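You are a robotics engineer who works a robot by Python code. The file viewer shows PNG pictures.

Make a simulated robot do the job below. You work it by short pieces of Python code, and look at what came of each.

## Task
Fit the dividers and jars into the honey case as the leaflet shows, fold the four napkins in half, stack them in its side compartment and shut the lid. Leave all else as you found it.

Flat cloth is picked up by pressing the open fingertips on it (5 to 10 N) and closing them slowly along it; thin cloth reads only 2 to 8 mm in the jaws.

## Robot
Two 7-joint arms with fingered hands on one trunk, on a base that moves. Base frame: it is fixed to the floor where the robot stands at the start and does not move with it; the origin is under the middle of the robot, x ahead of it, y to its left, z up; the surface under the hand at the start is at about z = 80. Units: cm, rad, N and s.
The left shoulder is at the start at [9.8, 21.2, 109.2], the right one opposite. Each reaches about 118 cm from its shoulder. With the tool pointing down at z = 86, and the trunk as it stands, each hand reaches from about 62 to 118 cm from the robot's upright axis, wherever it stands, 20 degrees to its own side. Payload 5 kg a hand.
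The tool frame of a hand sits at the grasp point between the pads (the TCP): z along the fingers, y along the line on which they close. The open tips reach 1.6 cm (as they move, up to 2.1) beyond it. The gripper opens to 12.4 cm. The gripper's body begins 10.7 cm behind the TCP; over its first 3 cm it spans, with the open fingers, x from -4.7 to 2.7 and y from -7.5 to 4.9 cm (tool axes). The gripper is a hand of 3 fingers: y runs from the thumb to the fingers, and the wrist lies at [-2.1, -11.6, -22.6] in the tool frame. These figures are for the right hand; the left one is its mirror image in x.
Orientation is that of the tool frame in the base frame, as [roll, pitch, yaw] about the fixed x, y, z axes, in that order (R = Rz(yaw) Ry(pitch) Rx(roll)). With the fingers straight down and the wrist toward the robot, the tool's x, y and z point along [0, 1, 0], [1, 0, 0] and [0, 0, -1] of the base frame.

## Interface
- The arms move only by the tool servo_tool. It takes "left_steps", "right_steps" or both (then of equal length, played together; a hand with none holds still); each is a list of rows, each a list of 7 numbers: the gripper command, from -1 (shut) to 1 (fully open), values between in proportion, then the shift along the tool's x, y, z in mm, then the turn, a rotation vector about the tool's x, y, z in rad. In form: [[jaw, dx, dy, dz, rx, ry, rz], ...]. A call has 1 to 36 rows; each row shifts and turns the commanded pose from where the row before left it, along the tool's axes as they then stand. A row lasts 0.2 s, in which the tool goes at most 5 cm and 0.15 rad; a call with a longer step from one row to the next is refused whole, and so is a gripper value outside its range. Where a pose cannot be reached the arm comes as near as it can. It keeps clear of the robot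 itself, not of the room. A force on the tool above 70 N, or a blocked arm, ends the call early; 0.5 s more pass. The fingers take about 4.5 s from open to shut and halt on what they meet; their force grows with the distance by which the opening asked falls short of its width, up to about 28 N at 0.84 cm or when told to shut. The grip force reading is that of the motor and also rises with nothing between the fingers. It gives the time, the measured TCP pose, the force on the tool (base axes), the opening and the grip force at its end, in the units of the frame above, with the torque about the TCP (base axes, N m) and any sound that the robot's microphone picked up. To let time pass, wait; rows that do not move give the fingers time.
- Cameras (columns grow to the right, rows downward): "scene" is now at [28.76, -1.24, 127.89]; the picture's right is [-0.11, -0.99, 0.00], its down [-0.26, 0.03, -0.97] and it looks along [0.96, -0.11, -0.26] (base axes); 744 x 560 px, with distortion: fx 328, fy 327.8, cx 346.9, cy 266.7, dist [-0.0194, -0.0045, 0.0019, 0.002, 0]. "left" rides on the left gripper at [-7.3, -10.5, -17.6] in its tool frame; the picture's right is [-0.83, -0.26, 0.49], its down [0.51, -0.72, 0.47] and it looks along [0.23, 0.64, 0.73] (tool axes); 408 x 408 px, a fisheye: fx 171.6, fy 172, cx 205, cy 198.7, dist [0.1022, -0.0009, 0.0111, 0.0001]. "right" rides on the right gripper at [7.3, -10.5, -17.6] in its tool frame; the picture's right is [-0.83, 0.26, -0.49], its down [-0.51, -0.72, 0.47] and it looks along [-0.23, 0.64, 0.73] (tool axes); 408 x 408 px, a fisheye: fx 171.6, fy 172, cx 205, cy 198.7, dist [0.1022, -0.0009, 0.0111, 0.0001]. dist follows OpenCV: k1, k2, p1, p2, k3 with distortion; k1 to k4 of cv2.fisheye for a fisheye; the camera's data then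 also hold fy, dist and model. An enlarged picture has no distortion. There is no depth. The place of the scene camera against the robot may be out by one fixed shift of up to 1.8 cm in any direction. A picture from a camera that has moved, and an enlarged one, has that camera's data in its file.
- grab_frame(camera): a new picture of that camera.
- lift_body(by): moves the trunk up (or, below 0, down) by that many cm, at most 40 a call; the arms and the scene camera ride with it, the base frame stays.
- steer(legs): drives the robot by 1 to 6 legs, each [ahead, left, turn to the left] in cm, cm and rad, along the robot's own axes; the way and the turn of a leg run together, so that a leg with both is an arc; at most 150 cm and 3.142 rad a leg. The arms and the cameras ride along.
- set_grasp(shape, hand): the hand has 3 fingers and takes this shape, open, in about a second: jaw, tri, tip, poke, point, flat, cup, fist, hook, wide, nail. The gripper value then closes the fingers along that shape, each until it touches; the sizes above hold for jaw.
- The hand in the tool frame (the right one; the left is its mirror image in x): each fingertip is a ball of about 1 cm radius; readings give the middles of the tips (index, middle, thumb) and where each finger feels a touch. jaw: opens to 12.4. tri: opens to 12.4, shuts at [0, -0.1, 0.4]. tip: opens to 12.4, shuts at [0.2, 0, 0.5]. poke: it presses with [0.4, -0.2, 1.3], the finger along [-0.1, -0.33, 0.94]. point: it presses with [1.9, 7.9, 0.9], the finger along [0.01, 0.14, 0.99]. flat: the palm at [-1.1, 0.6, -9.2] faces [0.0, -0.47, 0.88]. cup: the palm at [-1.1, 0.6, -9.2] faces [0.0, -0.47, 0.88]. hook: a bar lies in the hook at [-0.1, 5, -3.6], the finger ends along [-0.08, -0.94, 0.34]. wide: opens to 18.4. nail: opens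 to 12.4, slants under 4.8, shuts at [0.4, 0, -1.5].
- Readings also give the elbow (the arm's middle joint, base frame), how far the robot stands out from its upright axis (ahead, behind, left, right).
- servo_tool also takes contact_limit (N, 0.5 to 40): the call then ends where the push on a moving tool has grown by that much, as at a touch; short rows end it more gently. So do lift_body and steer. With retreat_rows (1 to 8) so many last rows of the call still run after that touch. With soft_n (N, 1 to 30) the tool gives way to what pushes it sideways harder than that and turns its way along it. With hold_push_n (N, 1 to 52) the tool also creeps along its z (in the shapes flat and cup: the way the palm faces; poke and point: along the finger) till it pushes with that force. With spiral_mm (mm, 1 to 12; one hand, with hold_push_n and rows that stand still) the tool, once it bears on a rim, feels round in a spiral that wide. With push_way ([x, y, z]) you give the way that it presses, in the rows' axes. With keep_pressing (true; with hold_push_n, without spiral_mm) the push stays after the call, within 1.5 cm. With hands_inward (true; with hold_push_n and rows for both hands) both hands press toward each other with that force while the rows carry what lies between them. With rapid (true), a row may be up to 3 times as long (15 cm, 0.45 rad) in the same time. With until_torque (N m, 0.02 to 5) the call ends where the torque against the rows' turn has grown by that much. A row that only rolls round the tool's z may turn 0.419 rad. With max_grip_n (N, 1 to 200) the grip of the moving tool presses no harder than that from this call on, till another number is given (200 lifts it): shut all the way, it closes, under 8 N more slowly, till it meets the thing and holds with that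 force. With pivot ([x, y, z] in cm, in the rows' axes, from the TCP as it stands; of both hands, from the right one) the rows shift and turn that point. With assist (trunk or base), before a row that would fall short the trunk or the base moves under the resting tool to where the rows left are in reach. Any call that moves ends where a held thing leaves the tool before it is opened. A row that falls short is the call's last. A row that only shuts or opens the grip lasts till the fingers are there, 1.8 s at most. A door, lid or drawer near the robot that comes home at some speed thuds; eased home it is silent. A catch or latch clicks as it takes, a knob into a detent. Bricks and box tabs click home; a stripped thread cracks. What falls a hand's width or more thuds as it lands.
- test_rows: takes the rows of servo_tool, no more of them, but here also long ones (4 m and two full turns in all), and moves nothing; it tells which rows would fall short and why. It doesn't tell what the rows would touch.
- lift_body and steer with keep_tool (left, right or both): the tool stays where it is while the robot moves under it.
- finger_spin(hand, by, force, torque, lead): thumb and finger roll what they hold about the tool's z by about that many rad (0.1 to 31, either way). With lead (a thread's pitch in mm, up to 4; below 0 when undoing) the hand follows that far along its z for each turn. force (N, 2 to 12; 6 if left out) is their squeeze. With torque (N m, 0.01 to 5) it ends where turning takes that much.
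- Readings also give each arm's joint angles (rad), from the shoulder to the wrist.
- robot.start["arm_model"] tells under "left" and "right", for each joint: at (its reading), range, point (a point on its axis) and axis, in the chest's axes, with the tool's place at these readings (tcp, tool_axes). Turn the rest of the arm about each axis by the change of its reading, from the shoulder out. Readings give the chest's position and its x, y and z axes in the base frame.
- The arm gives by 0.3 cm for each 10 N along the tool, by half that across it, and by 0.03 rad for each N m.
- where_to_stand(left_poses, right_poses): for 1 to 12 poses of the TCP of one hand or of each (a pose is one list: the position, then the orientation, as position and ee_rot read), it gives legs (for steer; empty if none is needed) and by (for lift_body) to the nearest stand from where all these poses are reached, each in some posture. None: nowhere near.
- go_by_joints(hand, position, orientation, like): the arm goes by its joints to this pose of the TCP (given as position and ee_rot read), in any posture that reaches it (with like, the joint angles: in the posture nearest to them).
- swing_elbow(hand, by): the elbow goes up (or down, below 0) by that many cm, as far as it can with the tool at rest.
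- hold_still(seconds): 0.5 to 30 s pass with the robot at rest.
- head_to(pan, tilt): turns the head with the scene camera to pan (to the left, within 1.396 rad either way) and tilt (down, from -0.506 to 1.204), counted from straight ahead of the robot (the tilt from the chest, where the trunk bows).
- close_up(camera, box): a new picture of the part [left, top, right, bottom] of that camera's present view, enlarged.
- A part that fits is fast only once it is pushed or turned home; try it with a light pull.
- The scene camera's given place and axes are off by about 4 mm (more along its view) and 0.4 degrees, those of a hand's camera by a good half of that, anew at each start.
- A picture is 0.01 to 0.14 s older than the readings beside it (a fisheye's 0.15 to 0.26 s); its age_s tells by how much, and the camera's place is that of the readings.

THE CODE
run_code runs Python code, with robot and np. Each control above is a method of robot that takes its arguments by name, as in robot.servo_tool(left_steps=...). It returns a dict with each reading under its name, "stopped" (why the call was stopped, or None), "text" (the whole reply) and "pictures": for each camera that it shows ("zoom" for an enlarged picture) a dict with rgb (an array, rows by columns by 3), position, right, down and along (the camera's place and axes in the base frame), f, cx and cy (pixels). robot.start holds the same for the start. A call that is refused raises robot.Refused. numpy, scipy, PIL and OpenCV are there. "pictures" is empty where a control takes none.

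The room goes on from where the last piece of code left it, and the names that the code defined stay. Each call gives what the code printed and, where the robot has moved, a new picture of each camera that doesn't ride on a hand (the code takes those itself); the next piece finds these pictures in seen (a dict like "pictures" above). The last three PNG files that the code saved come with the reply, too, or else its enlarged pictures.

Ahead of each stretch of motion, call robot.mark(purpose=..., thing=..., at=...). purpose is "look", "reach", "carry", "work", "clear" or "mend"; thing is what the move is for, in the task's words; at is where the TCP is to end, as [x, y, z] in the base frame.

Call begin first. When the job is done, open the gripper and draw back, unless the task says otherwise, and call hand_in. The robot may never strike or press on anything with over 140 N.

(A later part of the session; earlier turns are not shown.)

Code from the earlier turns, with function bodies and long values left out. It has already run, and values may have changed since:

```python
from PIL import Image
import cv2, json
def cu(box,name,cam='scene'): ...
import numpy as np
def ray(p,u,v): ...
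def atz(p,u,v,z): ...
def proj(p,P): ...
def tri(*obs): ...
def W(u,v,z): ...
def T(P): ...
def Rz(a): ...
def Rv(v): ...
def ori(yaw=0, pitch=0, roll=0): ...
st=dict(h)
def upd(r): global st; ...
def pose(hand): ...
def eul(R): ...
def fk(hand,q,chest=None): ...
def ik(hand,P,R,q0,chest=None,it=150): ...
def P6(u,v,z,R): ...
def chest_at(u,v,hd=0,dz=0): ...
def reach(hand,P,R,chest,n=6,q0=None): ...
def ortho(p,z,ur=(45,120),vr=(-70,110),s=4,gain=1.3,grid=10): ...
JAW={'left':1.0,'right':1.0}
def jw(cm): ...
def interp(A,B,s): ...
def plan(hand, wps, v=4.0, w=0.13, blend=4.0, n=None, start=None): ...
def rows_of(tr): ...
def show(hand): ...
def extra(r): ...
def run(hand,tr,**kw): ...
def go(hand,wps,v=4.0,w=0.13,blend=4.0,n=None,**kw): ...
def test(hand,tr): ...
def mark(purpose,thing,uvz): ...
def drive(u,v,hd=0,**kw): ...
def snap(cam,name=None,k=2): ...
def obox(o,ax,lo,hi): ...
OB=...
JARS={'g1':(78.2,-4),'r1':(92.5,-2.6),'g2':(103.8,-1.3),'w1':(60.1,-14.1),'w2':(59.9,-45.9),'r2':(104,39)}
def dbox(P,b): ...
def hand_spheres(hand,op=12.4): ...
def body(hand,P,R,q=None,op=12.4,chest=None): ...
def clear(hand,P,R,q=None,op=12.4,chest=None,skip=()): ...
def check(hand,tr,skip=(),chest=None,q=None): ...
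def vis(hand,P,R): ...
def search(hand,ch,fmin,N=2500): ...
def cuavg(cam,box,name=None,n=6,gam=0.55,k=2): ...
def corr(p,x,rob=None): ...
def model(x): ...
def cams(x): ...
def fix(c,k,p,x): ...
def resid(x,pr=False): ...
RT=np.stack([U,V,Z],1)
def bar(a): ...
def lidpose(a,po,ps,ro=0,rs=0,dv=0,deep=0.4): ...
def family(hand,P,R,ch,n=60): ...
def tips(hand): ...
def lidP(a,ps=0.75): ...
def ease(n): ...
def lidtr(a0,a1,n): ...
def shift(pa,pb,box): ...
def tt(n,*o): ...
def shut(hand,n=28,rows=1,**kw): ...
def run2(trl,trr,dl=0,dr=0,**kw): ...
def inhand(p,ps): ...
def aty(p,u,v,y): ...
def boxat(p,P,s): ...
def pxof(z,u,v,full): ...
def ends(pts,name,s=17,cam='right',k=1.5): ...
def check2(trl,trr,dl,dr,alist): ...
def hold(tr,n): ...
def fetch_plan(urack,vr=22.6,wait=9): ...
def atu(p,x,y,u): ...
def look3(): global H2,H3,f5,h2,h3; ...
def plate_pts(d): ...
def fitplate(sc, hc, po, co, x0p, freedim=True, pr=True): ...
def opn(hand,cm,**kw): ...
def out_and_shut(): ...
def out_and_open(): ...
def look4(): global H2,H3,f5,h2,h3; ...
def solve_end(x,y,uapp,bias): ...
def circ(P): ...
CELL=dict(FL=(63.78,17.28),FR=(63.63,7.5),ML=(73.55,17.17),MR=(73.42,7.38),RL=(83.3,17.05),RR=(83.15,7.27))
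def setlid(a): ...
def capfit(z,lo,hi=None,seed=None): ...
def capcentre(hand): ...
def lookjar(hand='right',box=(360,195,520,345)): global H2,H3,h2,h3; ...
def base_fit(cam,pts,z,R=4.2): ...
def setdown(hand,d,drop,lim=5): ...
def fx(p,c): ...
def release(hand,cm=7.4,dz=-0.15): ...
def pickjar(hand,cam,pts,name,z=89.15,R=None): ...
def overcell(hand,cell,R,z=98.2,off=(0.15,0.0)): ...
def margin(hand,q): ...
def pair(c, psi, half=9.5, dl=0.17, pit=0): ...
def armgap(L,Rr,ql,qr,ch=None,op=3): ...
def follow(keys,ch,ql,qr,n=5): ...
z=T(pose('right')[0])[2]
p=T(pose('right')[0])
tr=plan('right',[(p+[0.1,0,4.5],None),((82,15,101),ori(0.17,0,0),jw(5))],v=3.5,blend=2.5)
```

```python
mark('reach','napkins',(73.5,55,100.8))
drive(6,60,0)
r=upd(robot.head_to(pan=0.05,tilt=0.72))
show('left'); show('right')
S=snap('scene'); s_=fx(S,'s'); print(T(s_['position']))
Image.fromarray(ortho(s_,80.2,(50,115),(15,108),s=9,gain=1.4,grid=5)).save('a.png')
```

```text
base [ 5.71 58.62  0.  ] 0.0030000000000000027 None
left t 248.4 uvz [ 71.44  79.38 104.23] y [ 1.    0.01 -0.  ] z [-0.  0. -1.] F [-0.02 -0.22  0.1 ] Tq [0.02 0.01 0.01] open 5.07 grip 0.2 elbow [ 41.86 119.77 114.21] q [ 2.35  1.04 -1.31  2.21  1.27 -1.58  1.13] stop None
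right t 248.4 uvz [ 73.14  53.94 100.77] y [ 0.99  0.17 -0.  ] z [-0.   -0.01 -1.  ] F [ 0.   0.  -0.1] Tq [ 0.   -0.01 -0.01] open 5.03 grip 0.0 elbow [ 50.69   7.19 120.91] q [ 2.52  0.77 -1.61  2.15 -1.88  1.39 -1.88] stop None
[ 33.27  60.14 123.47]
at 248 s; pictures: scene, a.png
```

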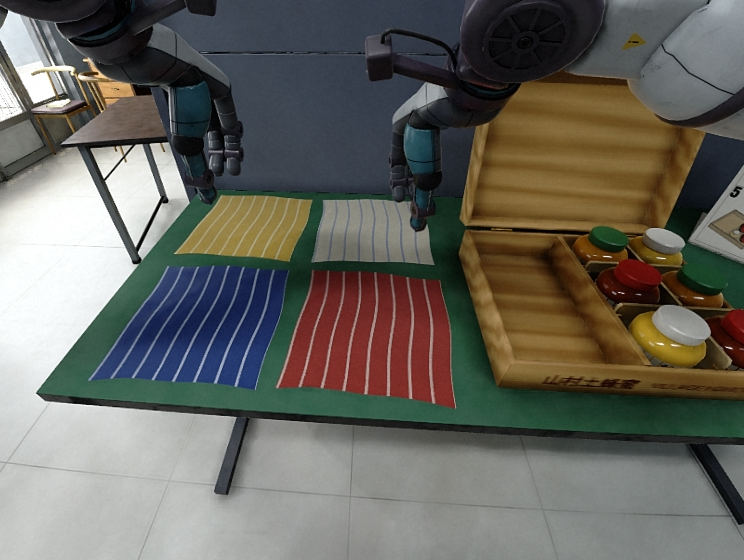

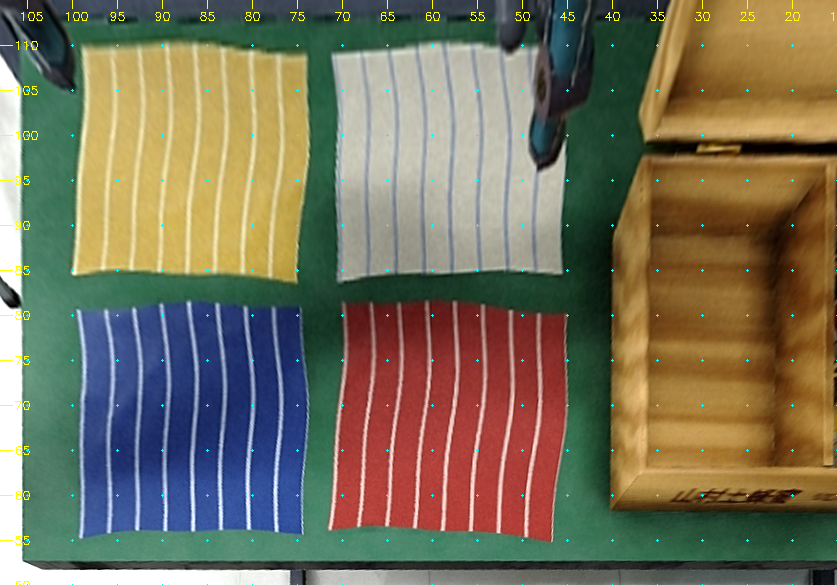

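```python
A=cuavg('scene',(260,255,475,420),'a.png',n=2,gam=0.8,k=1); a_=fx(A,'s')
B=cuavg('scene',(440,215,680,400),'b.png',n=2,gam=0.8,k=1); b_=fx(B,'s')
R_=snap('right','r.png')
```

```text
at 248 s; pictures: a.png, b.png, r.png
```

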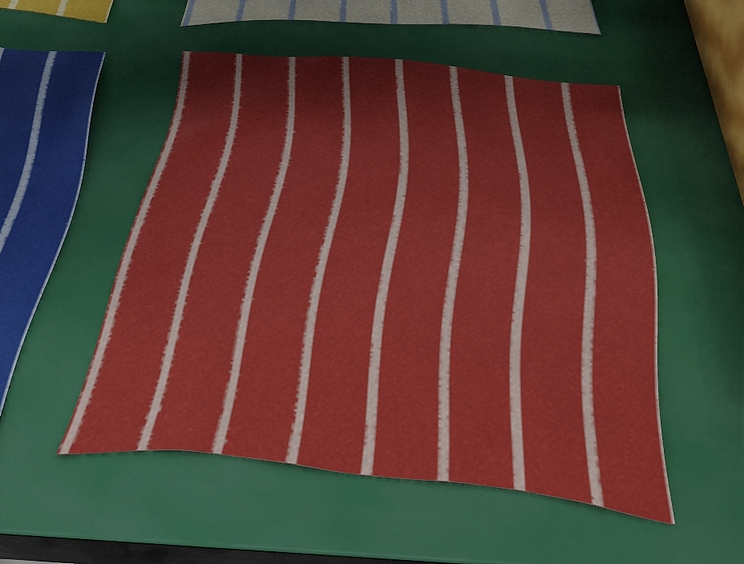

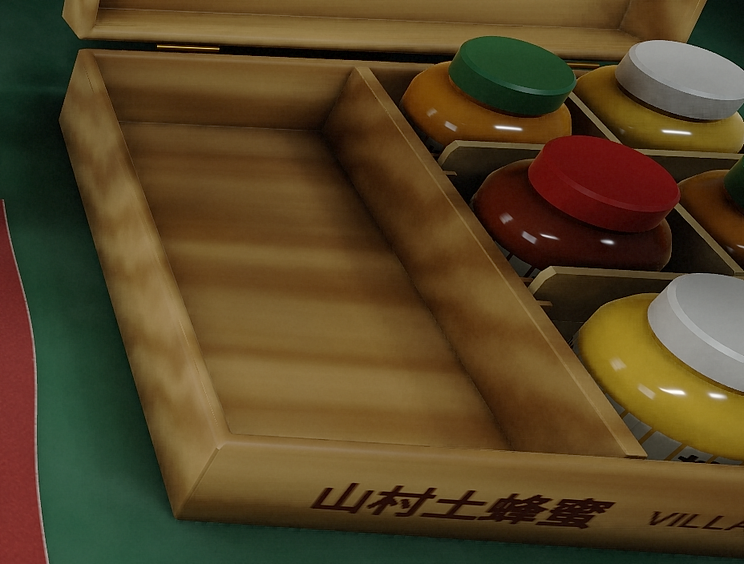

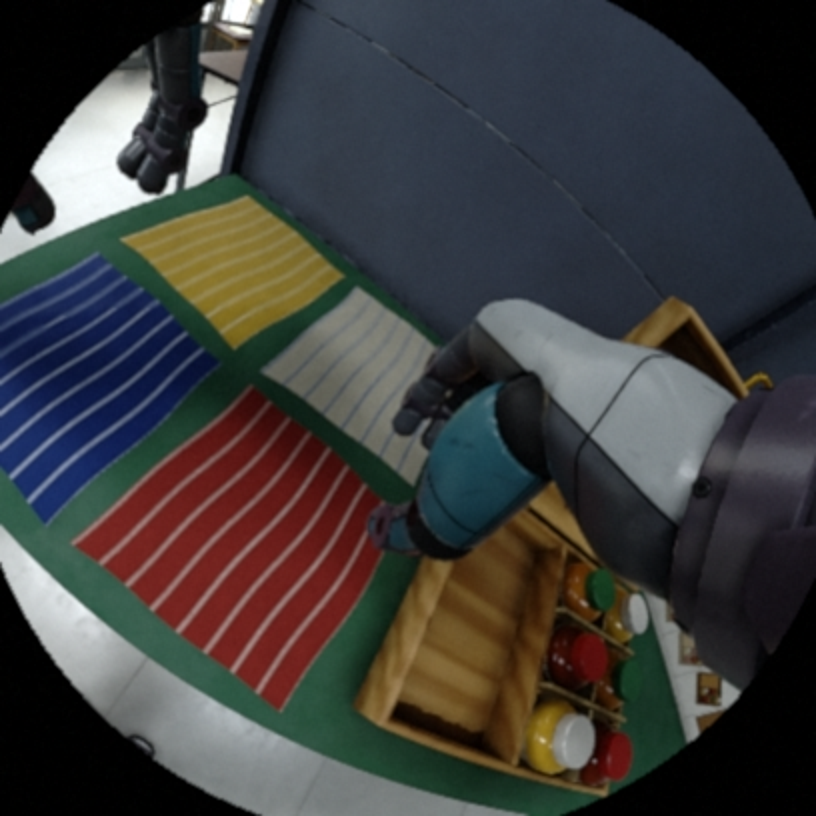

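```python
for n,x,y in(('FL',228,432),('FR',627,455),('RL',90,52),('RR',357,67)): print(n,T(atz(b_,x,y,86.05)))
for n,x,y in(('floor RR',322,128),('floor R',510,445),('floor rear',125,122)): print(n,T(atz(b_,x,y,80.65)))
print('outer base FL',T(atz(b_,176,518,79.85)),T(atz(b_,60,120,79.85)))
r_=fx(R_,'right')
ZC=80.0
for n,(x,y),(x2,y2) in(('far L',(185,52),(251,386)),('far R',(620,87),None or (0,0)),('near L',(59,454),(74,543)),('near R',(674,523),(280,711))):
    print(n,T(atz(a_,x,y,ZC)),T(atz(r_,x2/2-0.25,y2/2-0.25,ZC)) if x2 else '')
for n,p1,p2 in(('left stripe',(239,54),(143,450)),('right stripe',(566,83),(598,505)),('mid',(399,60),(367,474))):
    a,b=T(atz(a_,*p1,ZC)),T(atz(a_,*p2,ZC)); print(n,a,b,(a+b)/2,np.linalg.norm(a-b))
print(T(atz(a_,125,250,ZC)),T(atz(a_,656,290,ZC)))
```

```text
FL [59.23 39.38 86.05]
FR [59.21 22.39 86.05]
RL [88.61 39.13 86.05]
RR [88.09 21.95 86.05]
floor RR [88.36 21.95 80.65]
floor R [63.15 22.47 80.65]
floor rear [88.09 35.5  80.65]
outer base FL [58.51 39.97 79.85] [89.02 39.63 79.85]
far L [81.41 69.89 80.  ] [81.76 69.72 80.  ]
far R [80.14 44.93 80.  ] 
near L [56.18 71.54 80.  ] [56.97 71.14 80.  ]
near R [54.9  46.57 80.  ] [55.52 46.74 80.  ]
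left stripe [81.46 66.73 80.  ] [56.59 68.09 80.  ] [69.02 67.41 80.  ] 24.907708254460598
right stripe [80.27 47.95 80.  ] [55.45 49.48 80.  ] [67.86 48.71 80.  ] 24.867499280327706
mid [81.57 57.41 80.  ] [56.15 58.76 80.  ] [68.86 58.08 80.  ] 25.45910828414415
[66.85 70.74 80.  ] [66.19 45.33 80.  ]
at 248 s; pictures: none, as the robot has not moved
```

```python
CU=(59.2,88.3); CV=(22.3,39.2); ZF=80.65
I3=np.eye(3)
def bx(lo,hi): return (np.zeros(3),I3,np.array(lo,float),np.array(hi,float))
OB.pop('case',None)
OB['wL']=bx([58.4,39.2,79],[89.1,40.0,86.05]); OB['wF']=bx([58.4,1.6,79],[59.2,40,86.05]); OB['wR']=bx([88.3,1.6,79],[89.1,40,86.05]); OB['part']=bx([58.4,1.6,79],[89.1,22.3,86.05])
LB=np.array([0,0.5,0])   # left hand told - true
def pair(c,psi,half=9.5,dl=0.13,pit=0.025):
    lv=np.array([-np.sin(psi),np.cos(psi),0]); c=np.array(c,float)
    Rp=RT@Rz(psi)@Rv([0,-pit,0])@Rz(-psi)@RT.T
    return (W(*(c+half*lv+LB)),Rp@ori(psi-dl)),(W(*(c-half*lv)),Rp@ori(psi+dl))
def check2(trl,trr,skip=('table',)):
    ql=np.array(st['left_joint angles']); qr=np.array(st['right_joint angles']); g=99
    check('left',trl,skip); check('right',trr,skip)
    for A,B in zip(trl,trr):
        ql=ik('left',A[0],A[1],ql)[0]; qr=ik('right',B[0],B[1],qr)[0]; g=min(g,armgap(A[:2],B[:2],ql,qr,None,(A[2]+1)*6.19))
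    print('arm gap %.1f'%g)
def test2(trl,trr):
    print(robot.test_rows(left_steps=rows_of(trl)[:36],right_steps=rows_of(trr)[:36])['text'])
def plan2(wl,wr,v=4.0,w=0.13,blend=4.0):
    n=max(len(plan('left',wl,v,w,blend)),len(plan('right',wr,v,w,blend)))-1
    return plan('left',wl,v,w,blend,n),plan('right',wr,v,w,blend,n)
cN=np.array([68.8,58.05]); psN=-0.06; OP=4.6
L1,R1=pair([*cN,86],psN); L2,R2=pair([*cN,82.3],psN)
print(T(L2[0]),T(R2[0]),RT.T@L2[1])
trl,trr=plan2([(T(L1[0]),L1[1],jw(OP)),(T(L2[0]),L2[1])],[(T(R1[0]),R1[1],jw(OP)),(T(R2[0]),R2[1])],v=3.5,blend=3)
check2(trl,trr); test2(trl,trr)
```

```text
[69.37 68.03 82.3 ] [68.23 48.57 82.3 ] [[ 0.19  0.98  0.02]
 [ 0.98 -0.19 -0.  ]
 [ 0.    0.02 -1.  ]]
9 rows; ik err 0.04 {} q [ 2.05  0.9  -1.53  2.32  0.81 -1.37  1.29]
9 rows; ik err 0.03 {} q [ 2.29  0.9  -1.8   2.36 -2.32  1.35 -1.61]
arm gap 3.1
every row is in reach
left fingertips at the last pose, as now bent (base frame): [[92.0, 35.4, 81.8], [93.3, 37.4, 81.9], [86.4, 39.9, 81.8]]
right fingertips at the last pose, as now bent (base frame): [[84.7, 20.0, 81.9], [84.1, 17.6, 81.9], [77.8, 21.3, 81.8]]
at 248 s; pictures: scene
```

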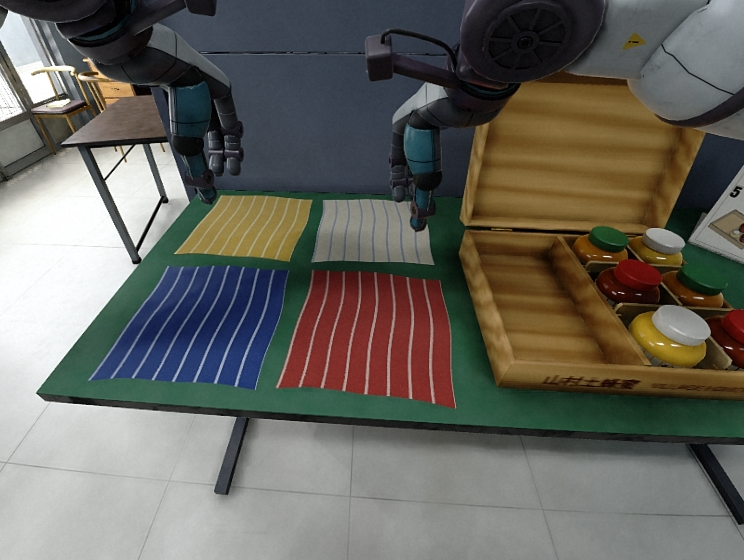

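```python
def keytr(keys,hand,jaw=-1):
    i=0 if hand=='left' else 1
    return [(*pose(hand),jaw)]+[(*pair(*k)[i],jaw) for k in keys]
PS=-np.pi/2-0.012
keys=[([*cN,82.3],psN),([*cN,95],psN)]+[([68.8+5*s,46+12*np.cos(psN+(PS-psN)*s),96],psN+(PS-psN)*s) for s in(0.25,0.5,0.75,1)]+[([73.8,37,93],PS),([73.8,31,87],PS),([73.75,28,82.6],PS,9.5,0.13,0.1)]
tl,tr_=keytr(keys,'left'),keytr(keys,'right')
test2(tl,tr_)
def dens(tr,n=4): return [tr[0]]+[interp(A,B,s) for A,B in zip(tr[:-1],tr[1:]) for s in np.linspace(0,1,n+1)[1:]]
check2(dens(tl),dens(tr_))
for c in((68.5,86.5),(97.2,58),(97.2,86.5)):
    k2=[([*c,82.3],0),([*c,95],0),([73.8,50,96],PS)]
    test2(keytr(k2,'left'),keytr(k2,'right'))
```

```text
every row is in reach
left fingertips at the last pose, as now bent (base frame): [[85.4, -6.7, 82.4], [87.5, -7.9, 82.5], [89.6, -0.9, 81.8]]
right fingertips at the last pose, as now bent (base frame): [[69.9, -0.9, 82.5], [67.6, -0.4, 82.5], [70.9, 6.0, 81.9]]
36 rows; ik err 0.02 {'lid': 0.4, 'wL': 4.3, 'wR': 2.6, 'part': 2.2, 'pRL': 3.0} q [ 2.    0.03 -1.36  1.14  1.78 -1.08 -0.75]
36 rows; ik err 0.03 {'wL': 4.5, 'wF': 2.6, 'part': 2.0, 'pFL': 2.5} q [ 2.54  0.91 -2.1   2.27 -1.83  1.94 -0.39]
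arm gap 2.4
every row is in reach
left fingertips at the last pose, as now bent (base frame): [[93.5, 13.8, 95.6], [95.6, 12.6, 95.6], [97.7, 19.6, 95.5]]
right fingertips at the last pose, as now bent (base frame): [[78.1, 19.6, 95.6], [75.7, 20.1, 95.6], [79.1, 26.6, 95.5]]
every row is in reach
left fingertips at the last pose, as now bent (base frame): [[93.5, 13.8, 95.6], [95.6, 12.6, 95.6], [97.7, 19.6, 95.5]]
right fingertips at the last pose, as now bent (base frame): [[78.0, 19.6, 95.6], [75.7, 20.1, 95.6], [79.0, 26.6, 95.5]]
every row is in reach
left fingertips at the last pose, as now bent (base frame): [[93.5, 13.8, 95.6], [95.6, 12.6, 95.6], [97.7, 19.6, 95.5]]
right fingertips at the last pose, as now bent (base frame): [[78.1, 19.6, 95.6], [75.7, 20.1, 95.6], [79.0, 26.6, 95.5]]
at 248 s; pictures: scene
```

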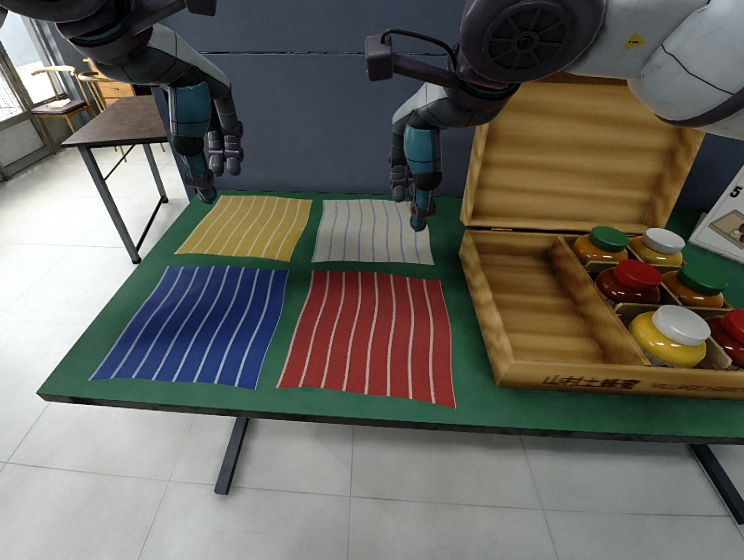

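```python
def pair(c,psi,half=9.5,dl=0.13,pit=0.025,yo=0.0):
    lv=np.array([-np.sin(psi),np.cos(psi),0]); c=np.array(c,float)
    Rp=RT@Rz(psi)@Rv([0,-pit,0])@Rz(-psi)@RT.T
    return (W(*(c+half*lv+LB)),Rp@ori(psi-dl+yo)),(W(*(c-half*lv)),Rp@ori(psi+dl+yo))
mark('reach','red napkin',[*cN,81.4])
run2(trl,trr)
A=cuavg('scene',(260,235,475,420),'a.png',n=2,gam=0.8,k=1); a_=fx(A,'s')
def tips(hand):
    P_,R_=pose(hand); return np.array([P_+R_@np.array(x) for x in st[hand+'_fingertips']])
im=A['rgb'].copy()
for h in('left','right'):
    for p,P in zip(proj(a_,tips(h)),tips(h)):
        rr=a_['f']/((P-a_['position'])@a_['along']); cv2.circle(im,tuple(int(round(x)) for x in p),int(rr),(0,255,255),1)
Image.fromarray(im).save('a.png')
L_=snap('left','l.png'); R_=snap('right','r.png')
```

```text
> left joints allow a turn about the tool's z of: [4.189, -1.571]
  > right joints allow a turn about the tool's z of: [5.061, -0.873]
left t 250.7 uvz [69.37 68.   82.28] y [ 0.98 -0.19  0.02] z [ 0.02 -0.   -1.  ] F [-0.06 -0.13 -0.2 ] Tq [ 0.02 -0.01  0.02] open 4.76 grip 0.1 elbow [ 47.51 115.44 104.3 ] q [ 2.04  0.9  -1.52  2.32  0.81 -1.37  1.29] stop None
right t 250.7 uvz [68.19 48.53 82.32] y [1.   0.07 0.03] z [ 0.03 -0.   -1.  ] F [0.19 0.07 0.  ] Tq [0.01 0.04 0.01] open 4.73 grip 0.0 elbow [ 48.09   2.56 111.2 ] q [ 2.29  0.9  -1.79  2.37 -2.32  1.35 -1.62] stop None
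at 251 s; pictures: scene, a.png, l.png, r.png
```

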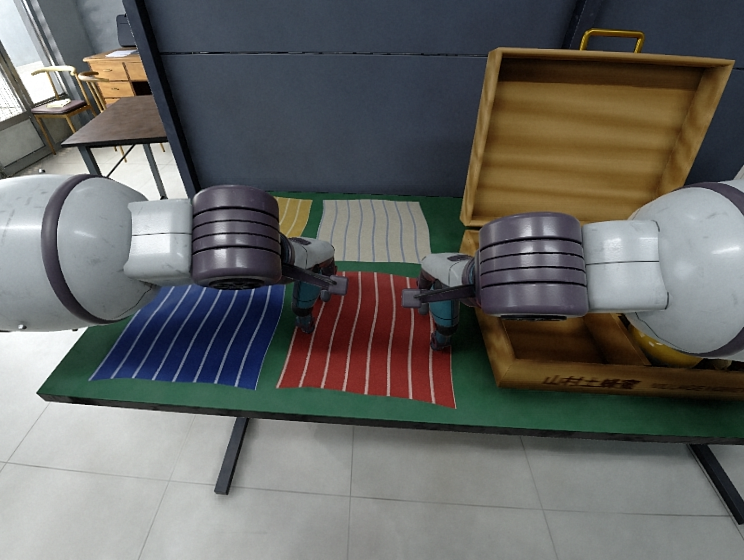

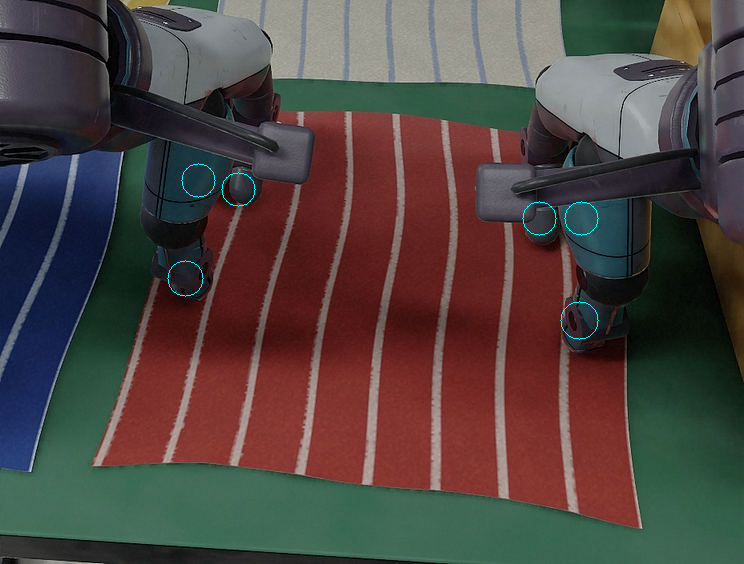

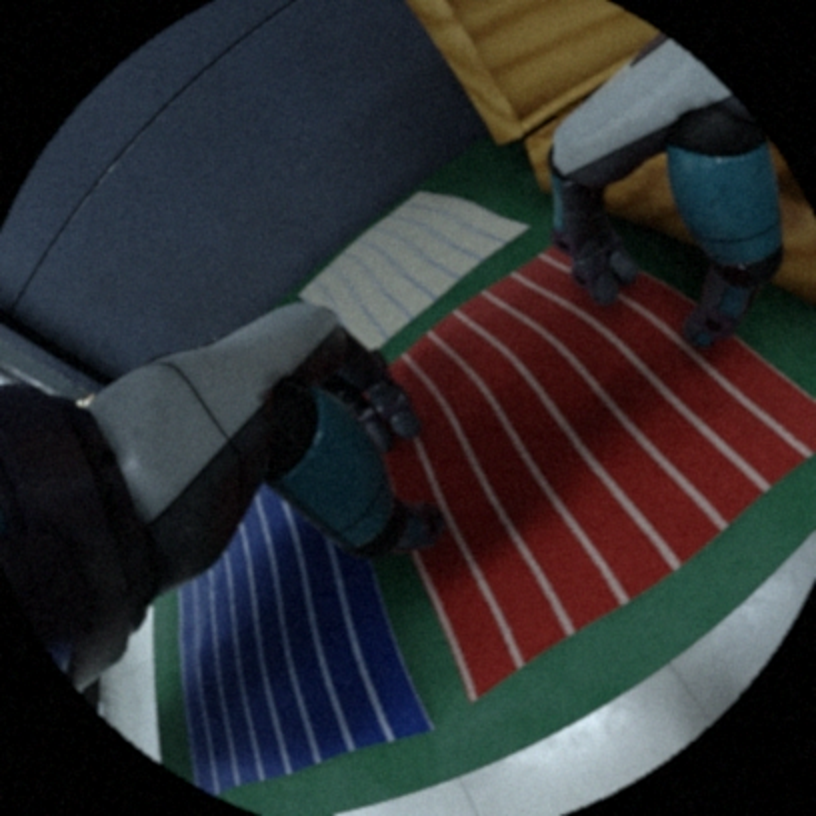

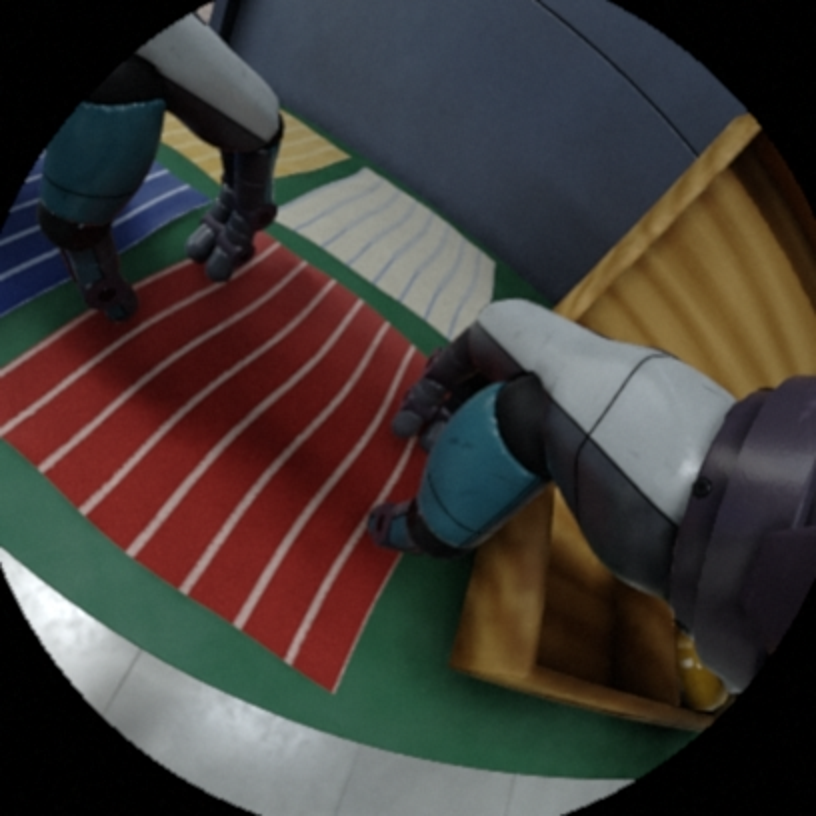

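```python
LB=np.zeros(3)
def drow(hand,d,jaw):
    return [jaw,*(pose(hand)[1].T@W(*d)*10),0,0,0]
mark('work','red napkin',[*cN,81.3])
j=jw(OP); Z6=[0]*6
rl=[drow('left',(0,-0.5,-0.4),j)]+[[j]+Z6]*4; rr=[drow('right',(0.25,0,-0.3),j)]+[[j]+Z6]*4
r=upd(robot.servo_tool(left_steps=rl,right_steps=rr,hold_push_n=7)); extra(r); show('left'); show('right')
```

```text
> left_mean force: [-0.6, -0.39, 4.91]
  > left_touch: [-, -, [-0.52, -3.91, 1.6]]
  > right_mean force: [-1.07, 0.76, 7.36]
  > right_touch: [-, -, [0.52, -4.03, 1.6]]
  > left joints allow a turn about the tool's z of: [4.189, -1.571]
  > right joints allow a turn about the tool's z of: [5.061, -0.873]
left t 251.9 uvz [69.33 67.44 81.4 ] y [ 0.98 -0.19  0.02] z [ 0.02 -0.01 -1.  ] F [-1.03 -0.94  7.6 ] Tq [0.12 0.33 0.07] open 4.79 grip 0.1 elbow [ 47.9  114.94 103.72] q [ 2.03  0.88 -1.52  2.31  0.8  -1.37  1.29] stop None
right t 251.9 uvz [68.38 48.62 81.92] y [1.   0.07 0.02] z [ 0.02 -0.   -1.  ] F [-1.45  0.4   6.6 ] Tq [ 0.01  0.3  -0.02] open 4.69 grip 0.0 elbow [ 48.25   2.72 110.99] q [ 2.28  0.9  -1.79  2.35 -2.32  1.34 -1.62] stop None
at 252 s; pictures: scene
```

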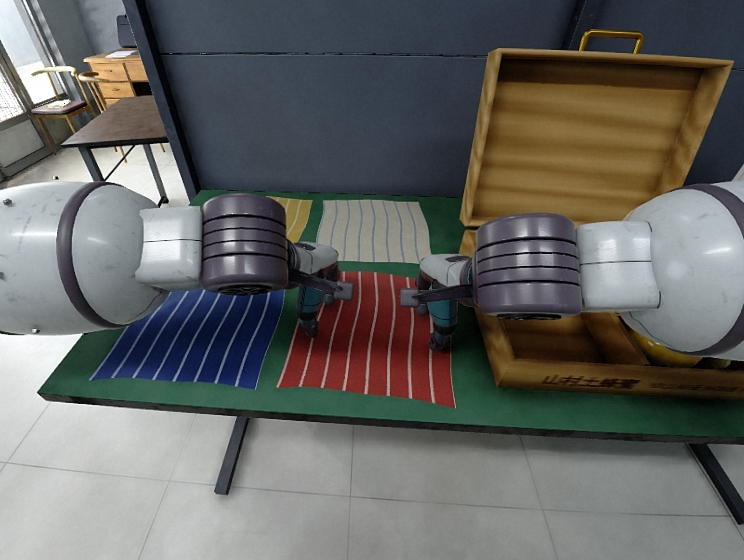

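```python
rows=[[j,0,0,0,0.02,0,0]]*2+[[j]+Z6]*2
r=upd(robot.servo_tool(left_steps=rows,right_steps=rows,hold_push_n=7)); extra(r); show('left'); show('right')
print(st['left_fingertips'],st['right_fingertips'])
```

```text
> left_mean force: [-0.2, -0.27, 6.0]
  > left_touch: [[-1.24, 3.43, 1.81], -, -]
  > right_mean force: [0.08, 0.74, 5.83]
  > right_touch: [[1.34, 3.33, 1.59], -, -]
  > left joints allow a turn about the tool's z of: [4.189, -1.745]
  > right joints allow a turn about the tool's z of: [5.061, -0.873]
left t 253.2 uvz [69.44 67.47 81.35] y [ 0.98 -0.19 -0.  ] z [-0.  0. -1.] F [ 0.17 -0.15  5.7 ] Tq [-0.05 -0.16  0.04] open 4.56 grip 0.0 elbow [ 48.11 114.71 103.78] q [ 2.03  0.87 -1.52  2.3   0.82 -1.38  1.28] stop None
right t 253.2 uvz [68.43 48.6  81.82] y [ 1.    0.07 -0.01] z [-0.01 -0.   -1.  ] F [-0.6  -0.66  5.8 ] Tq [ 0.1  -0.18  0.01] open 4.66 grip 0.0 elbow [ 48.32   2.76 111.09] q [ 2.28  0.9  -1.79  2.34 -2.28  1.34 -1.64] stop None
[[-0.8, 3.19, 0.4], [1.62, 3.38, 0.46], [-0.06, -3.41, 0.47]] [[0.83, 3.23, 0.35], [-1.57, 3.32, 0.55], [-0.01, -3.43, 0.43]]
at 253 s; pictures: scene
```

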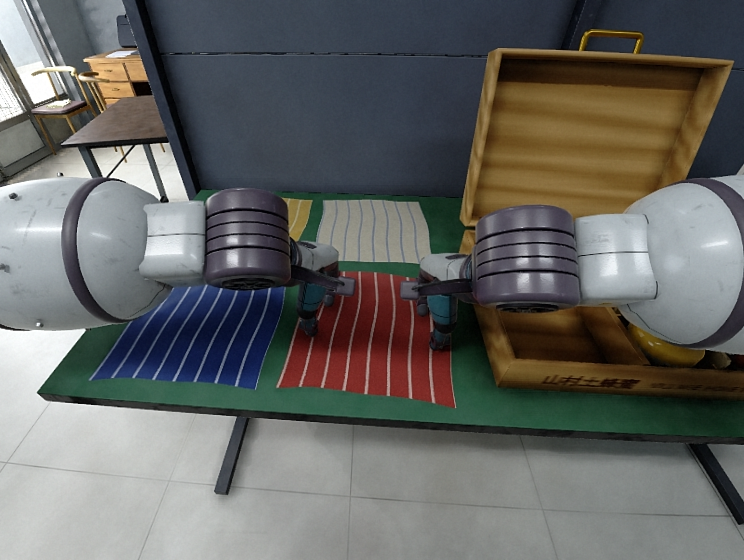

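```python
rows=[[j,0,0,0,-0.018,0,0],[j]+Z6]+[[jw(x)]+Z6 for x in np.arange(4.2,1.3,-0.4)]+[[-1]+Z6]*2
r=upd(robot.servo_tool(left_steps=rows,right_steps=rows,hold_push_n=7)); extra(r); show('left'); show('right'); JAW['left']=JAW['right']=-1
print(st['left_fingertips'],st['right_fingertips'])
A=cuavg('scene',(260,235,475,420),'a.png',n=2,gam=0.8,k=1); a_=fx(A,'s')
L_=cuavg('left',[150,90,408,360],'l.png',n=3,gam=0.65,k=2); R_=cuavg('right',[0,90,258,360],'r.png',n=2,gam=0.65,k=2)
```

```text
> left_mean force: [-0.82, 0.47, 6.36]
  > left_touch: [[-1.32, 3.1, 1.73], -, [-0.53, -3.27, 1.61]]
  > right_mean force: [-0.22, -0.25, 5.84]
  > right_touch: [-, -, [0.5, -3.13, 1.63]]
  > left joints allow a turn about the tool's z of: [4.189, -1.571]
  > right joints allow a turn about the tool's z of: [5.061, -0.873]
  > stopped in row 4 (left hand): the held thing left the tool; the commanded pose is now the measured one
left t 254.8 uvz [69.32 67.52 81.32] y [ 0.98 -0.19  0.  ] z [ 0.  0. -1.] F [-1.76  0.38  4.6 ] Tq [-0.11 -0.05 -0.03] open 3.4 grip 0.1 elbow [ 48.1  114.81 103.7 ] q [ 2.03  0.88 -1.52  2.3   0.82 -1.38  1.28] stop stopped in row 4 (left hand): the held thing left the tool; the commanded pose is now the measured one
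right t 254.8 uvz [68.49 48.65 81.85] y [1.   0.07 0.01] z [ 0.01  0.   -1.  ] F [ 0.7  -0.15  3.4 ] Tq [0.03 0.02 0.  ] open 3.57 grip 0.1 elbow [ 48.33   2.76 110.9 ] q [ 2.27  0.9  -1.79  2.34 -2.31  1.34 -1.63] stop stopped in row 4 (left hand): the held thing left the tool; the commanded pose is now the measured one
[[-0.79, 2.83, 0.51], [1.61, 2.98, 0.5], [0.0, -2.82, 0.29]] [[0.86, 2.97, 0.49], [-1.63, 2.9, 0.48], [-0.03, -2.71, 0.28]]
at 255 s; pictures: scene, a.png, l.png, r.png
```

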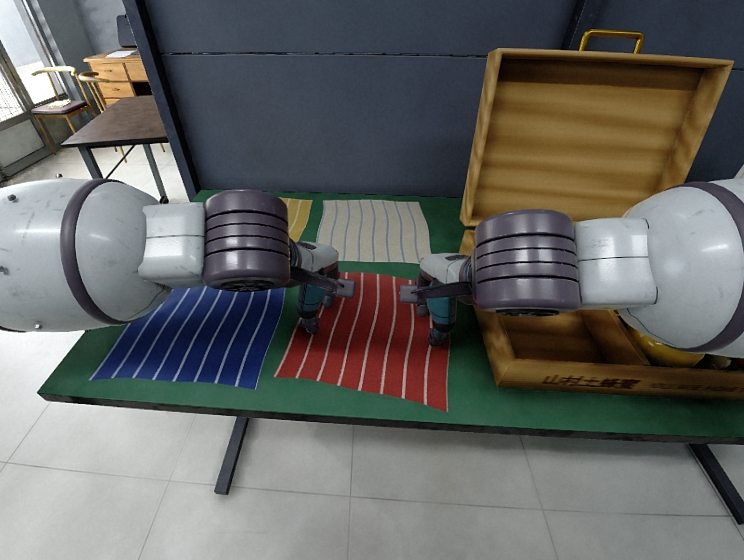

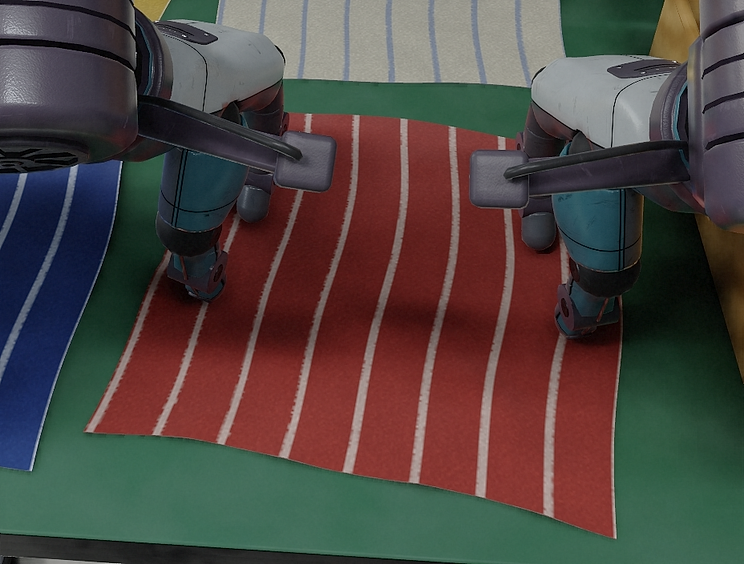

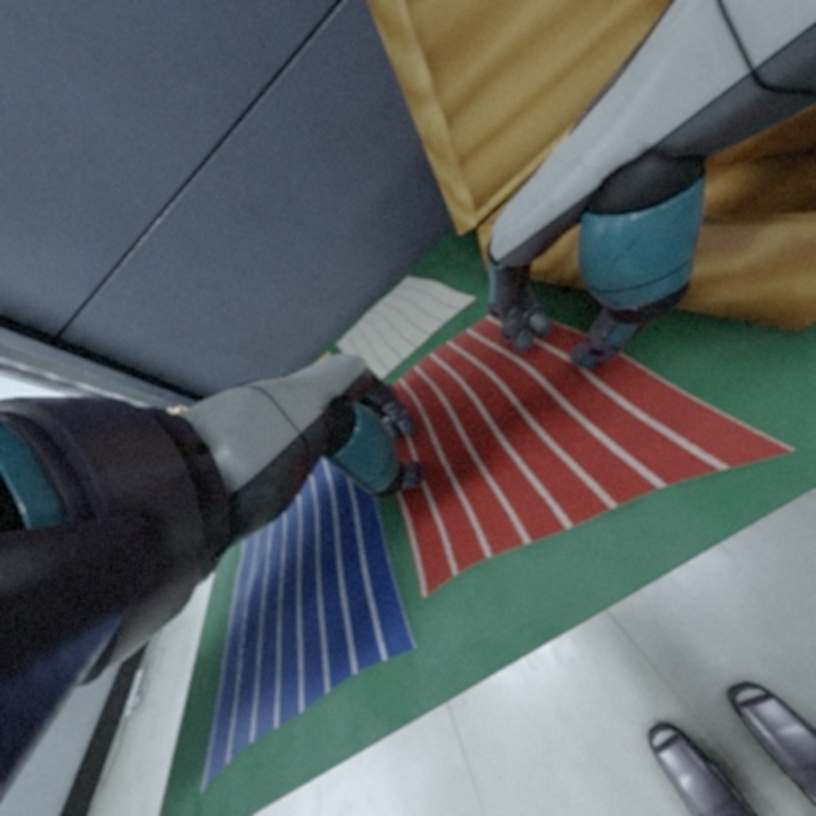

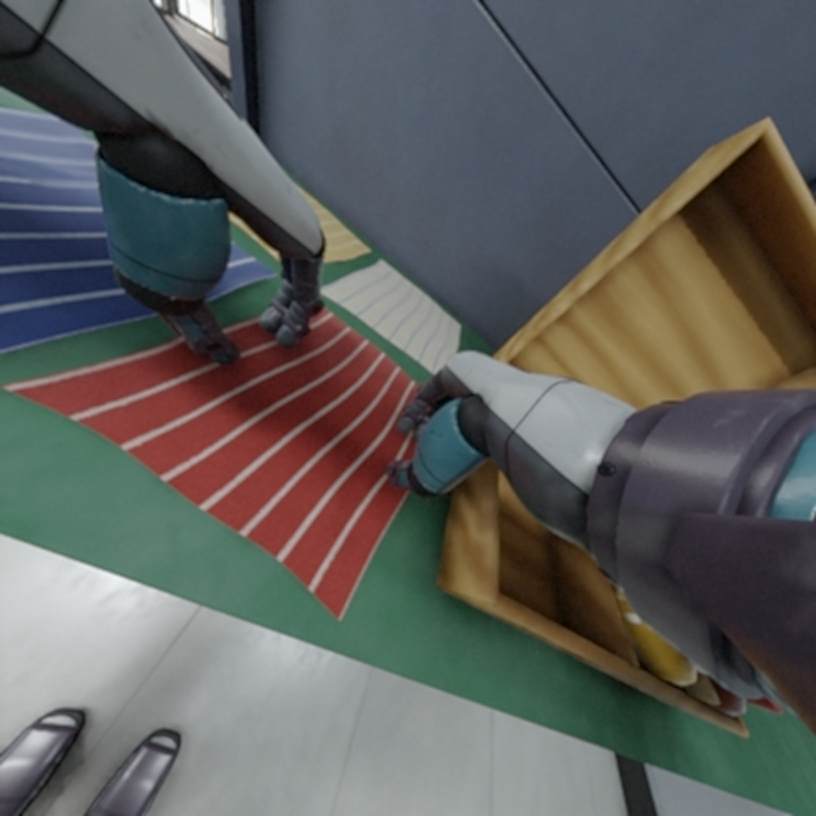

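```python
for n,(x,y) in(('near L',(85,432)),('near R',(616,539))): print(n,T(atz(a_,x,y,ZC)))
for n,p1,p2 in(('stripe3',(309,114),(222,443)),('stripe5',(404,119),(348,472)),('stripe7',(503,136),(482,497))):
    a,b=T(atz(a_,*p1,ZC)),T(atz(a_,*p2,ZC)); print(n,a,b,(a+b)/2,np.linalg.norm(a-b))
print(T(tips('left')),T(tips('right')))
L_=cuavg('left',[280,125,380,195],'l.png',n=3,gam=0.6,k=2); R_=cuavg('right',[30,105,130,175],'r.png',n=2,gam=0.6,k=2)
print(robot.start['text'][:3000])
```

```text
near L [57.83 72.34 80.  ]
near R [54.27 47.78 80.  ]
stripe3 [81.24 63.09 80.  ] [57.69 65.72 80.  ] [69.47 64.4  80.  ] 23.69726000338662
stripe5 [81.18 56.91 80.  ] [56.63 59.69 80.  ] [68.9 58.3 80. ] 24.715506706715683
stripe7 [80.01 50.63 80.  ] [55.82 53.55 80.  ] [67.91 52.09 80.  ] 24.36320858323787
[[71.96 66.22 80.81]
 [72.55 68.55 80.83]
 [66.55 68.05 81.03]] [[71.4  49.71 81.39]
 [71.5  47.22 81.4 ]
 [65.79 48.43 81.54]]
t: 0.0
left_position: [79.14, 26.18, 114.82]
left_ee_rot: [3.14, -0.009, 1.573]
left_wrist_force: [0.0, 0.0, 0.0]
left_wrist_torque: [0.0, 0.0, 0.0]
left_opening: 12.38
left_finger_force: 0.0
left_shape: jaw
left_fingertips: [[-0.91, 7.12, 0.36], [1.6, 7.09, 0.52], [-0.04, -7.16, 0.2]]
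left_joint angles: [1.953, 0.639, -0.522, 1.747, 0.901, -2.005, 0.574]
left_elbow: [48.79, 48.3, 102.58]
right_position: [59.45, -36.56, 120.67]
right_ee_rot: [3.136, -0.002, 1.566]
right_wrist_force: [0.0, 0.0, 0.0]
right_wrist_torque: [0.0, 0.0, 0.0]
right_opening: 12.38
right_finger_force: 0.0
right_shape: jaw
right_fingertips: [[0.92, 7.12, 0.39], [-1.65, 7.24, 0.57], [-0.01, -7.16, 0.22]]
right_joint angles: [2.063, 1.101, -0.508, 2.053, -1.726, 2.011, -2.402]
right_elbow: [33.2, -63.0, 109.19]
trunk travel left (down, up): [-28.0, 28.3]
robot x, y, heading: [-0.13, -0.02, 0.001]
stands out: [89.0, 30.0, 58.0, 73.0]
chest position: [8.16, 0.01, 110.33]
chest axes: [[0.81, 0.0, -0.5864], [0.0, 1.0, 0.0], [0.5864, 0.0, 0.81]]
head pan, tilt: [-0.112, 0.26]
at 255 s; pictures: l.png, r.png
```

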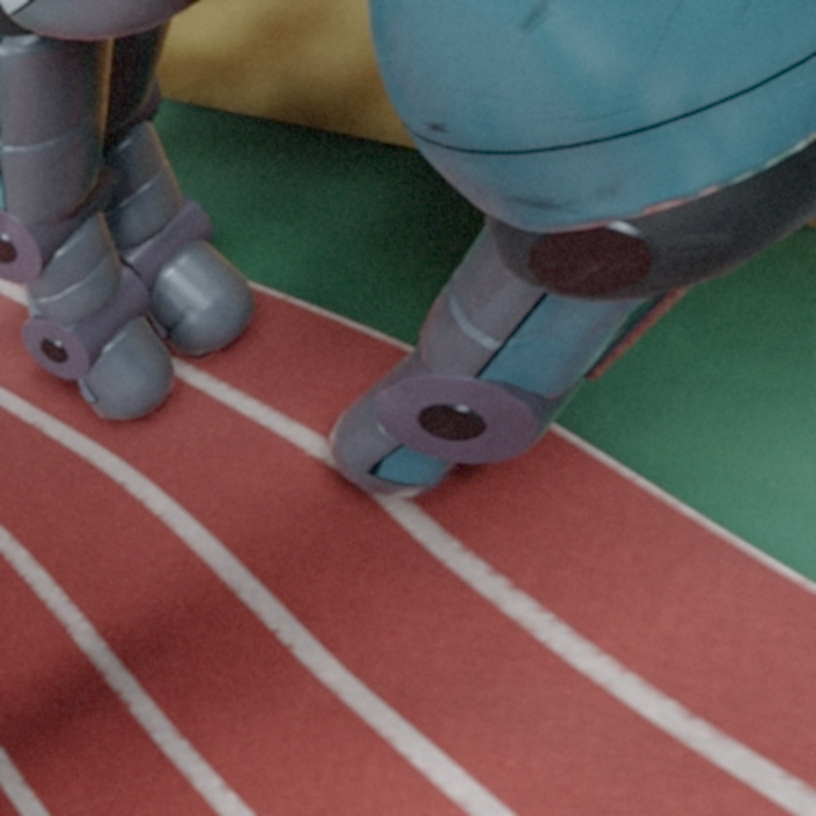

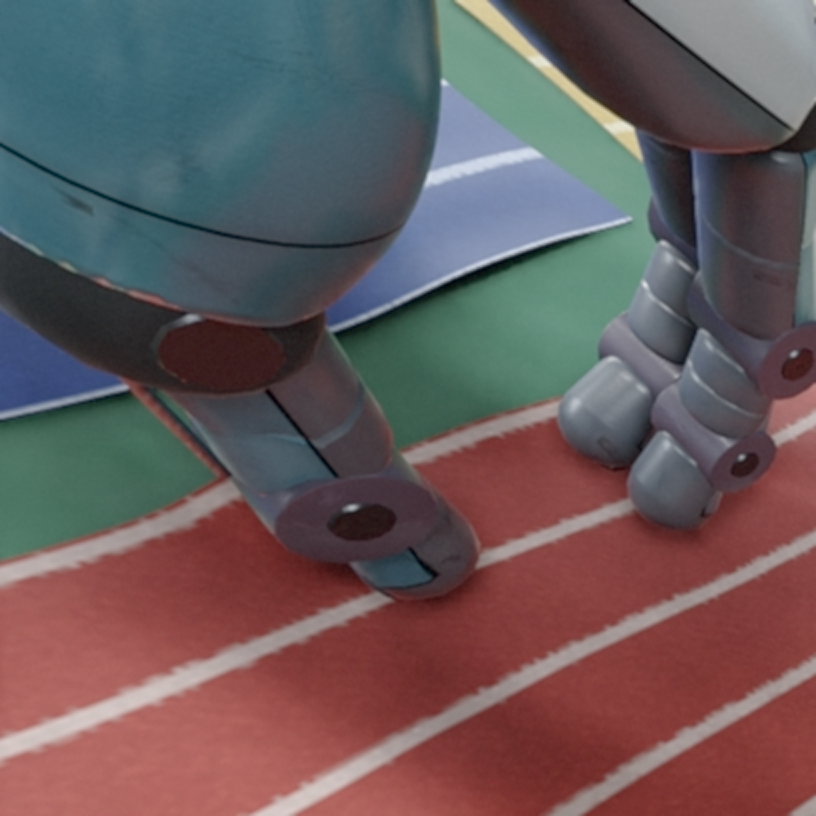

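```python
L_=cuavg('left',[190,190,290,360],'l.png',n=3,gam=0.6,k=2); R_=cuavg('right',[0,120,130,250],'r.png',n=2,gam=0.6,k=2)
l_=fx(L_,'left'); r_=fx(R_,'right')
A2=cuavg('scene',(265,290,365,400),'a.png',n=2,gam=0.7,k=1); a2=fx(A2,'s')
```

```text
at 255 s; pictures: l.png, r.png, a.png
```

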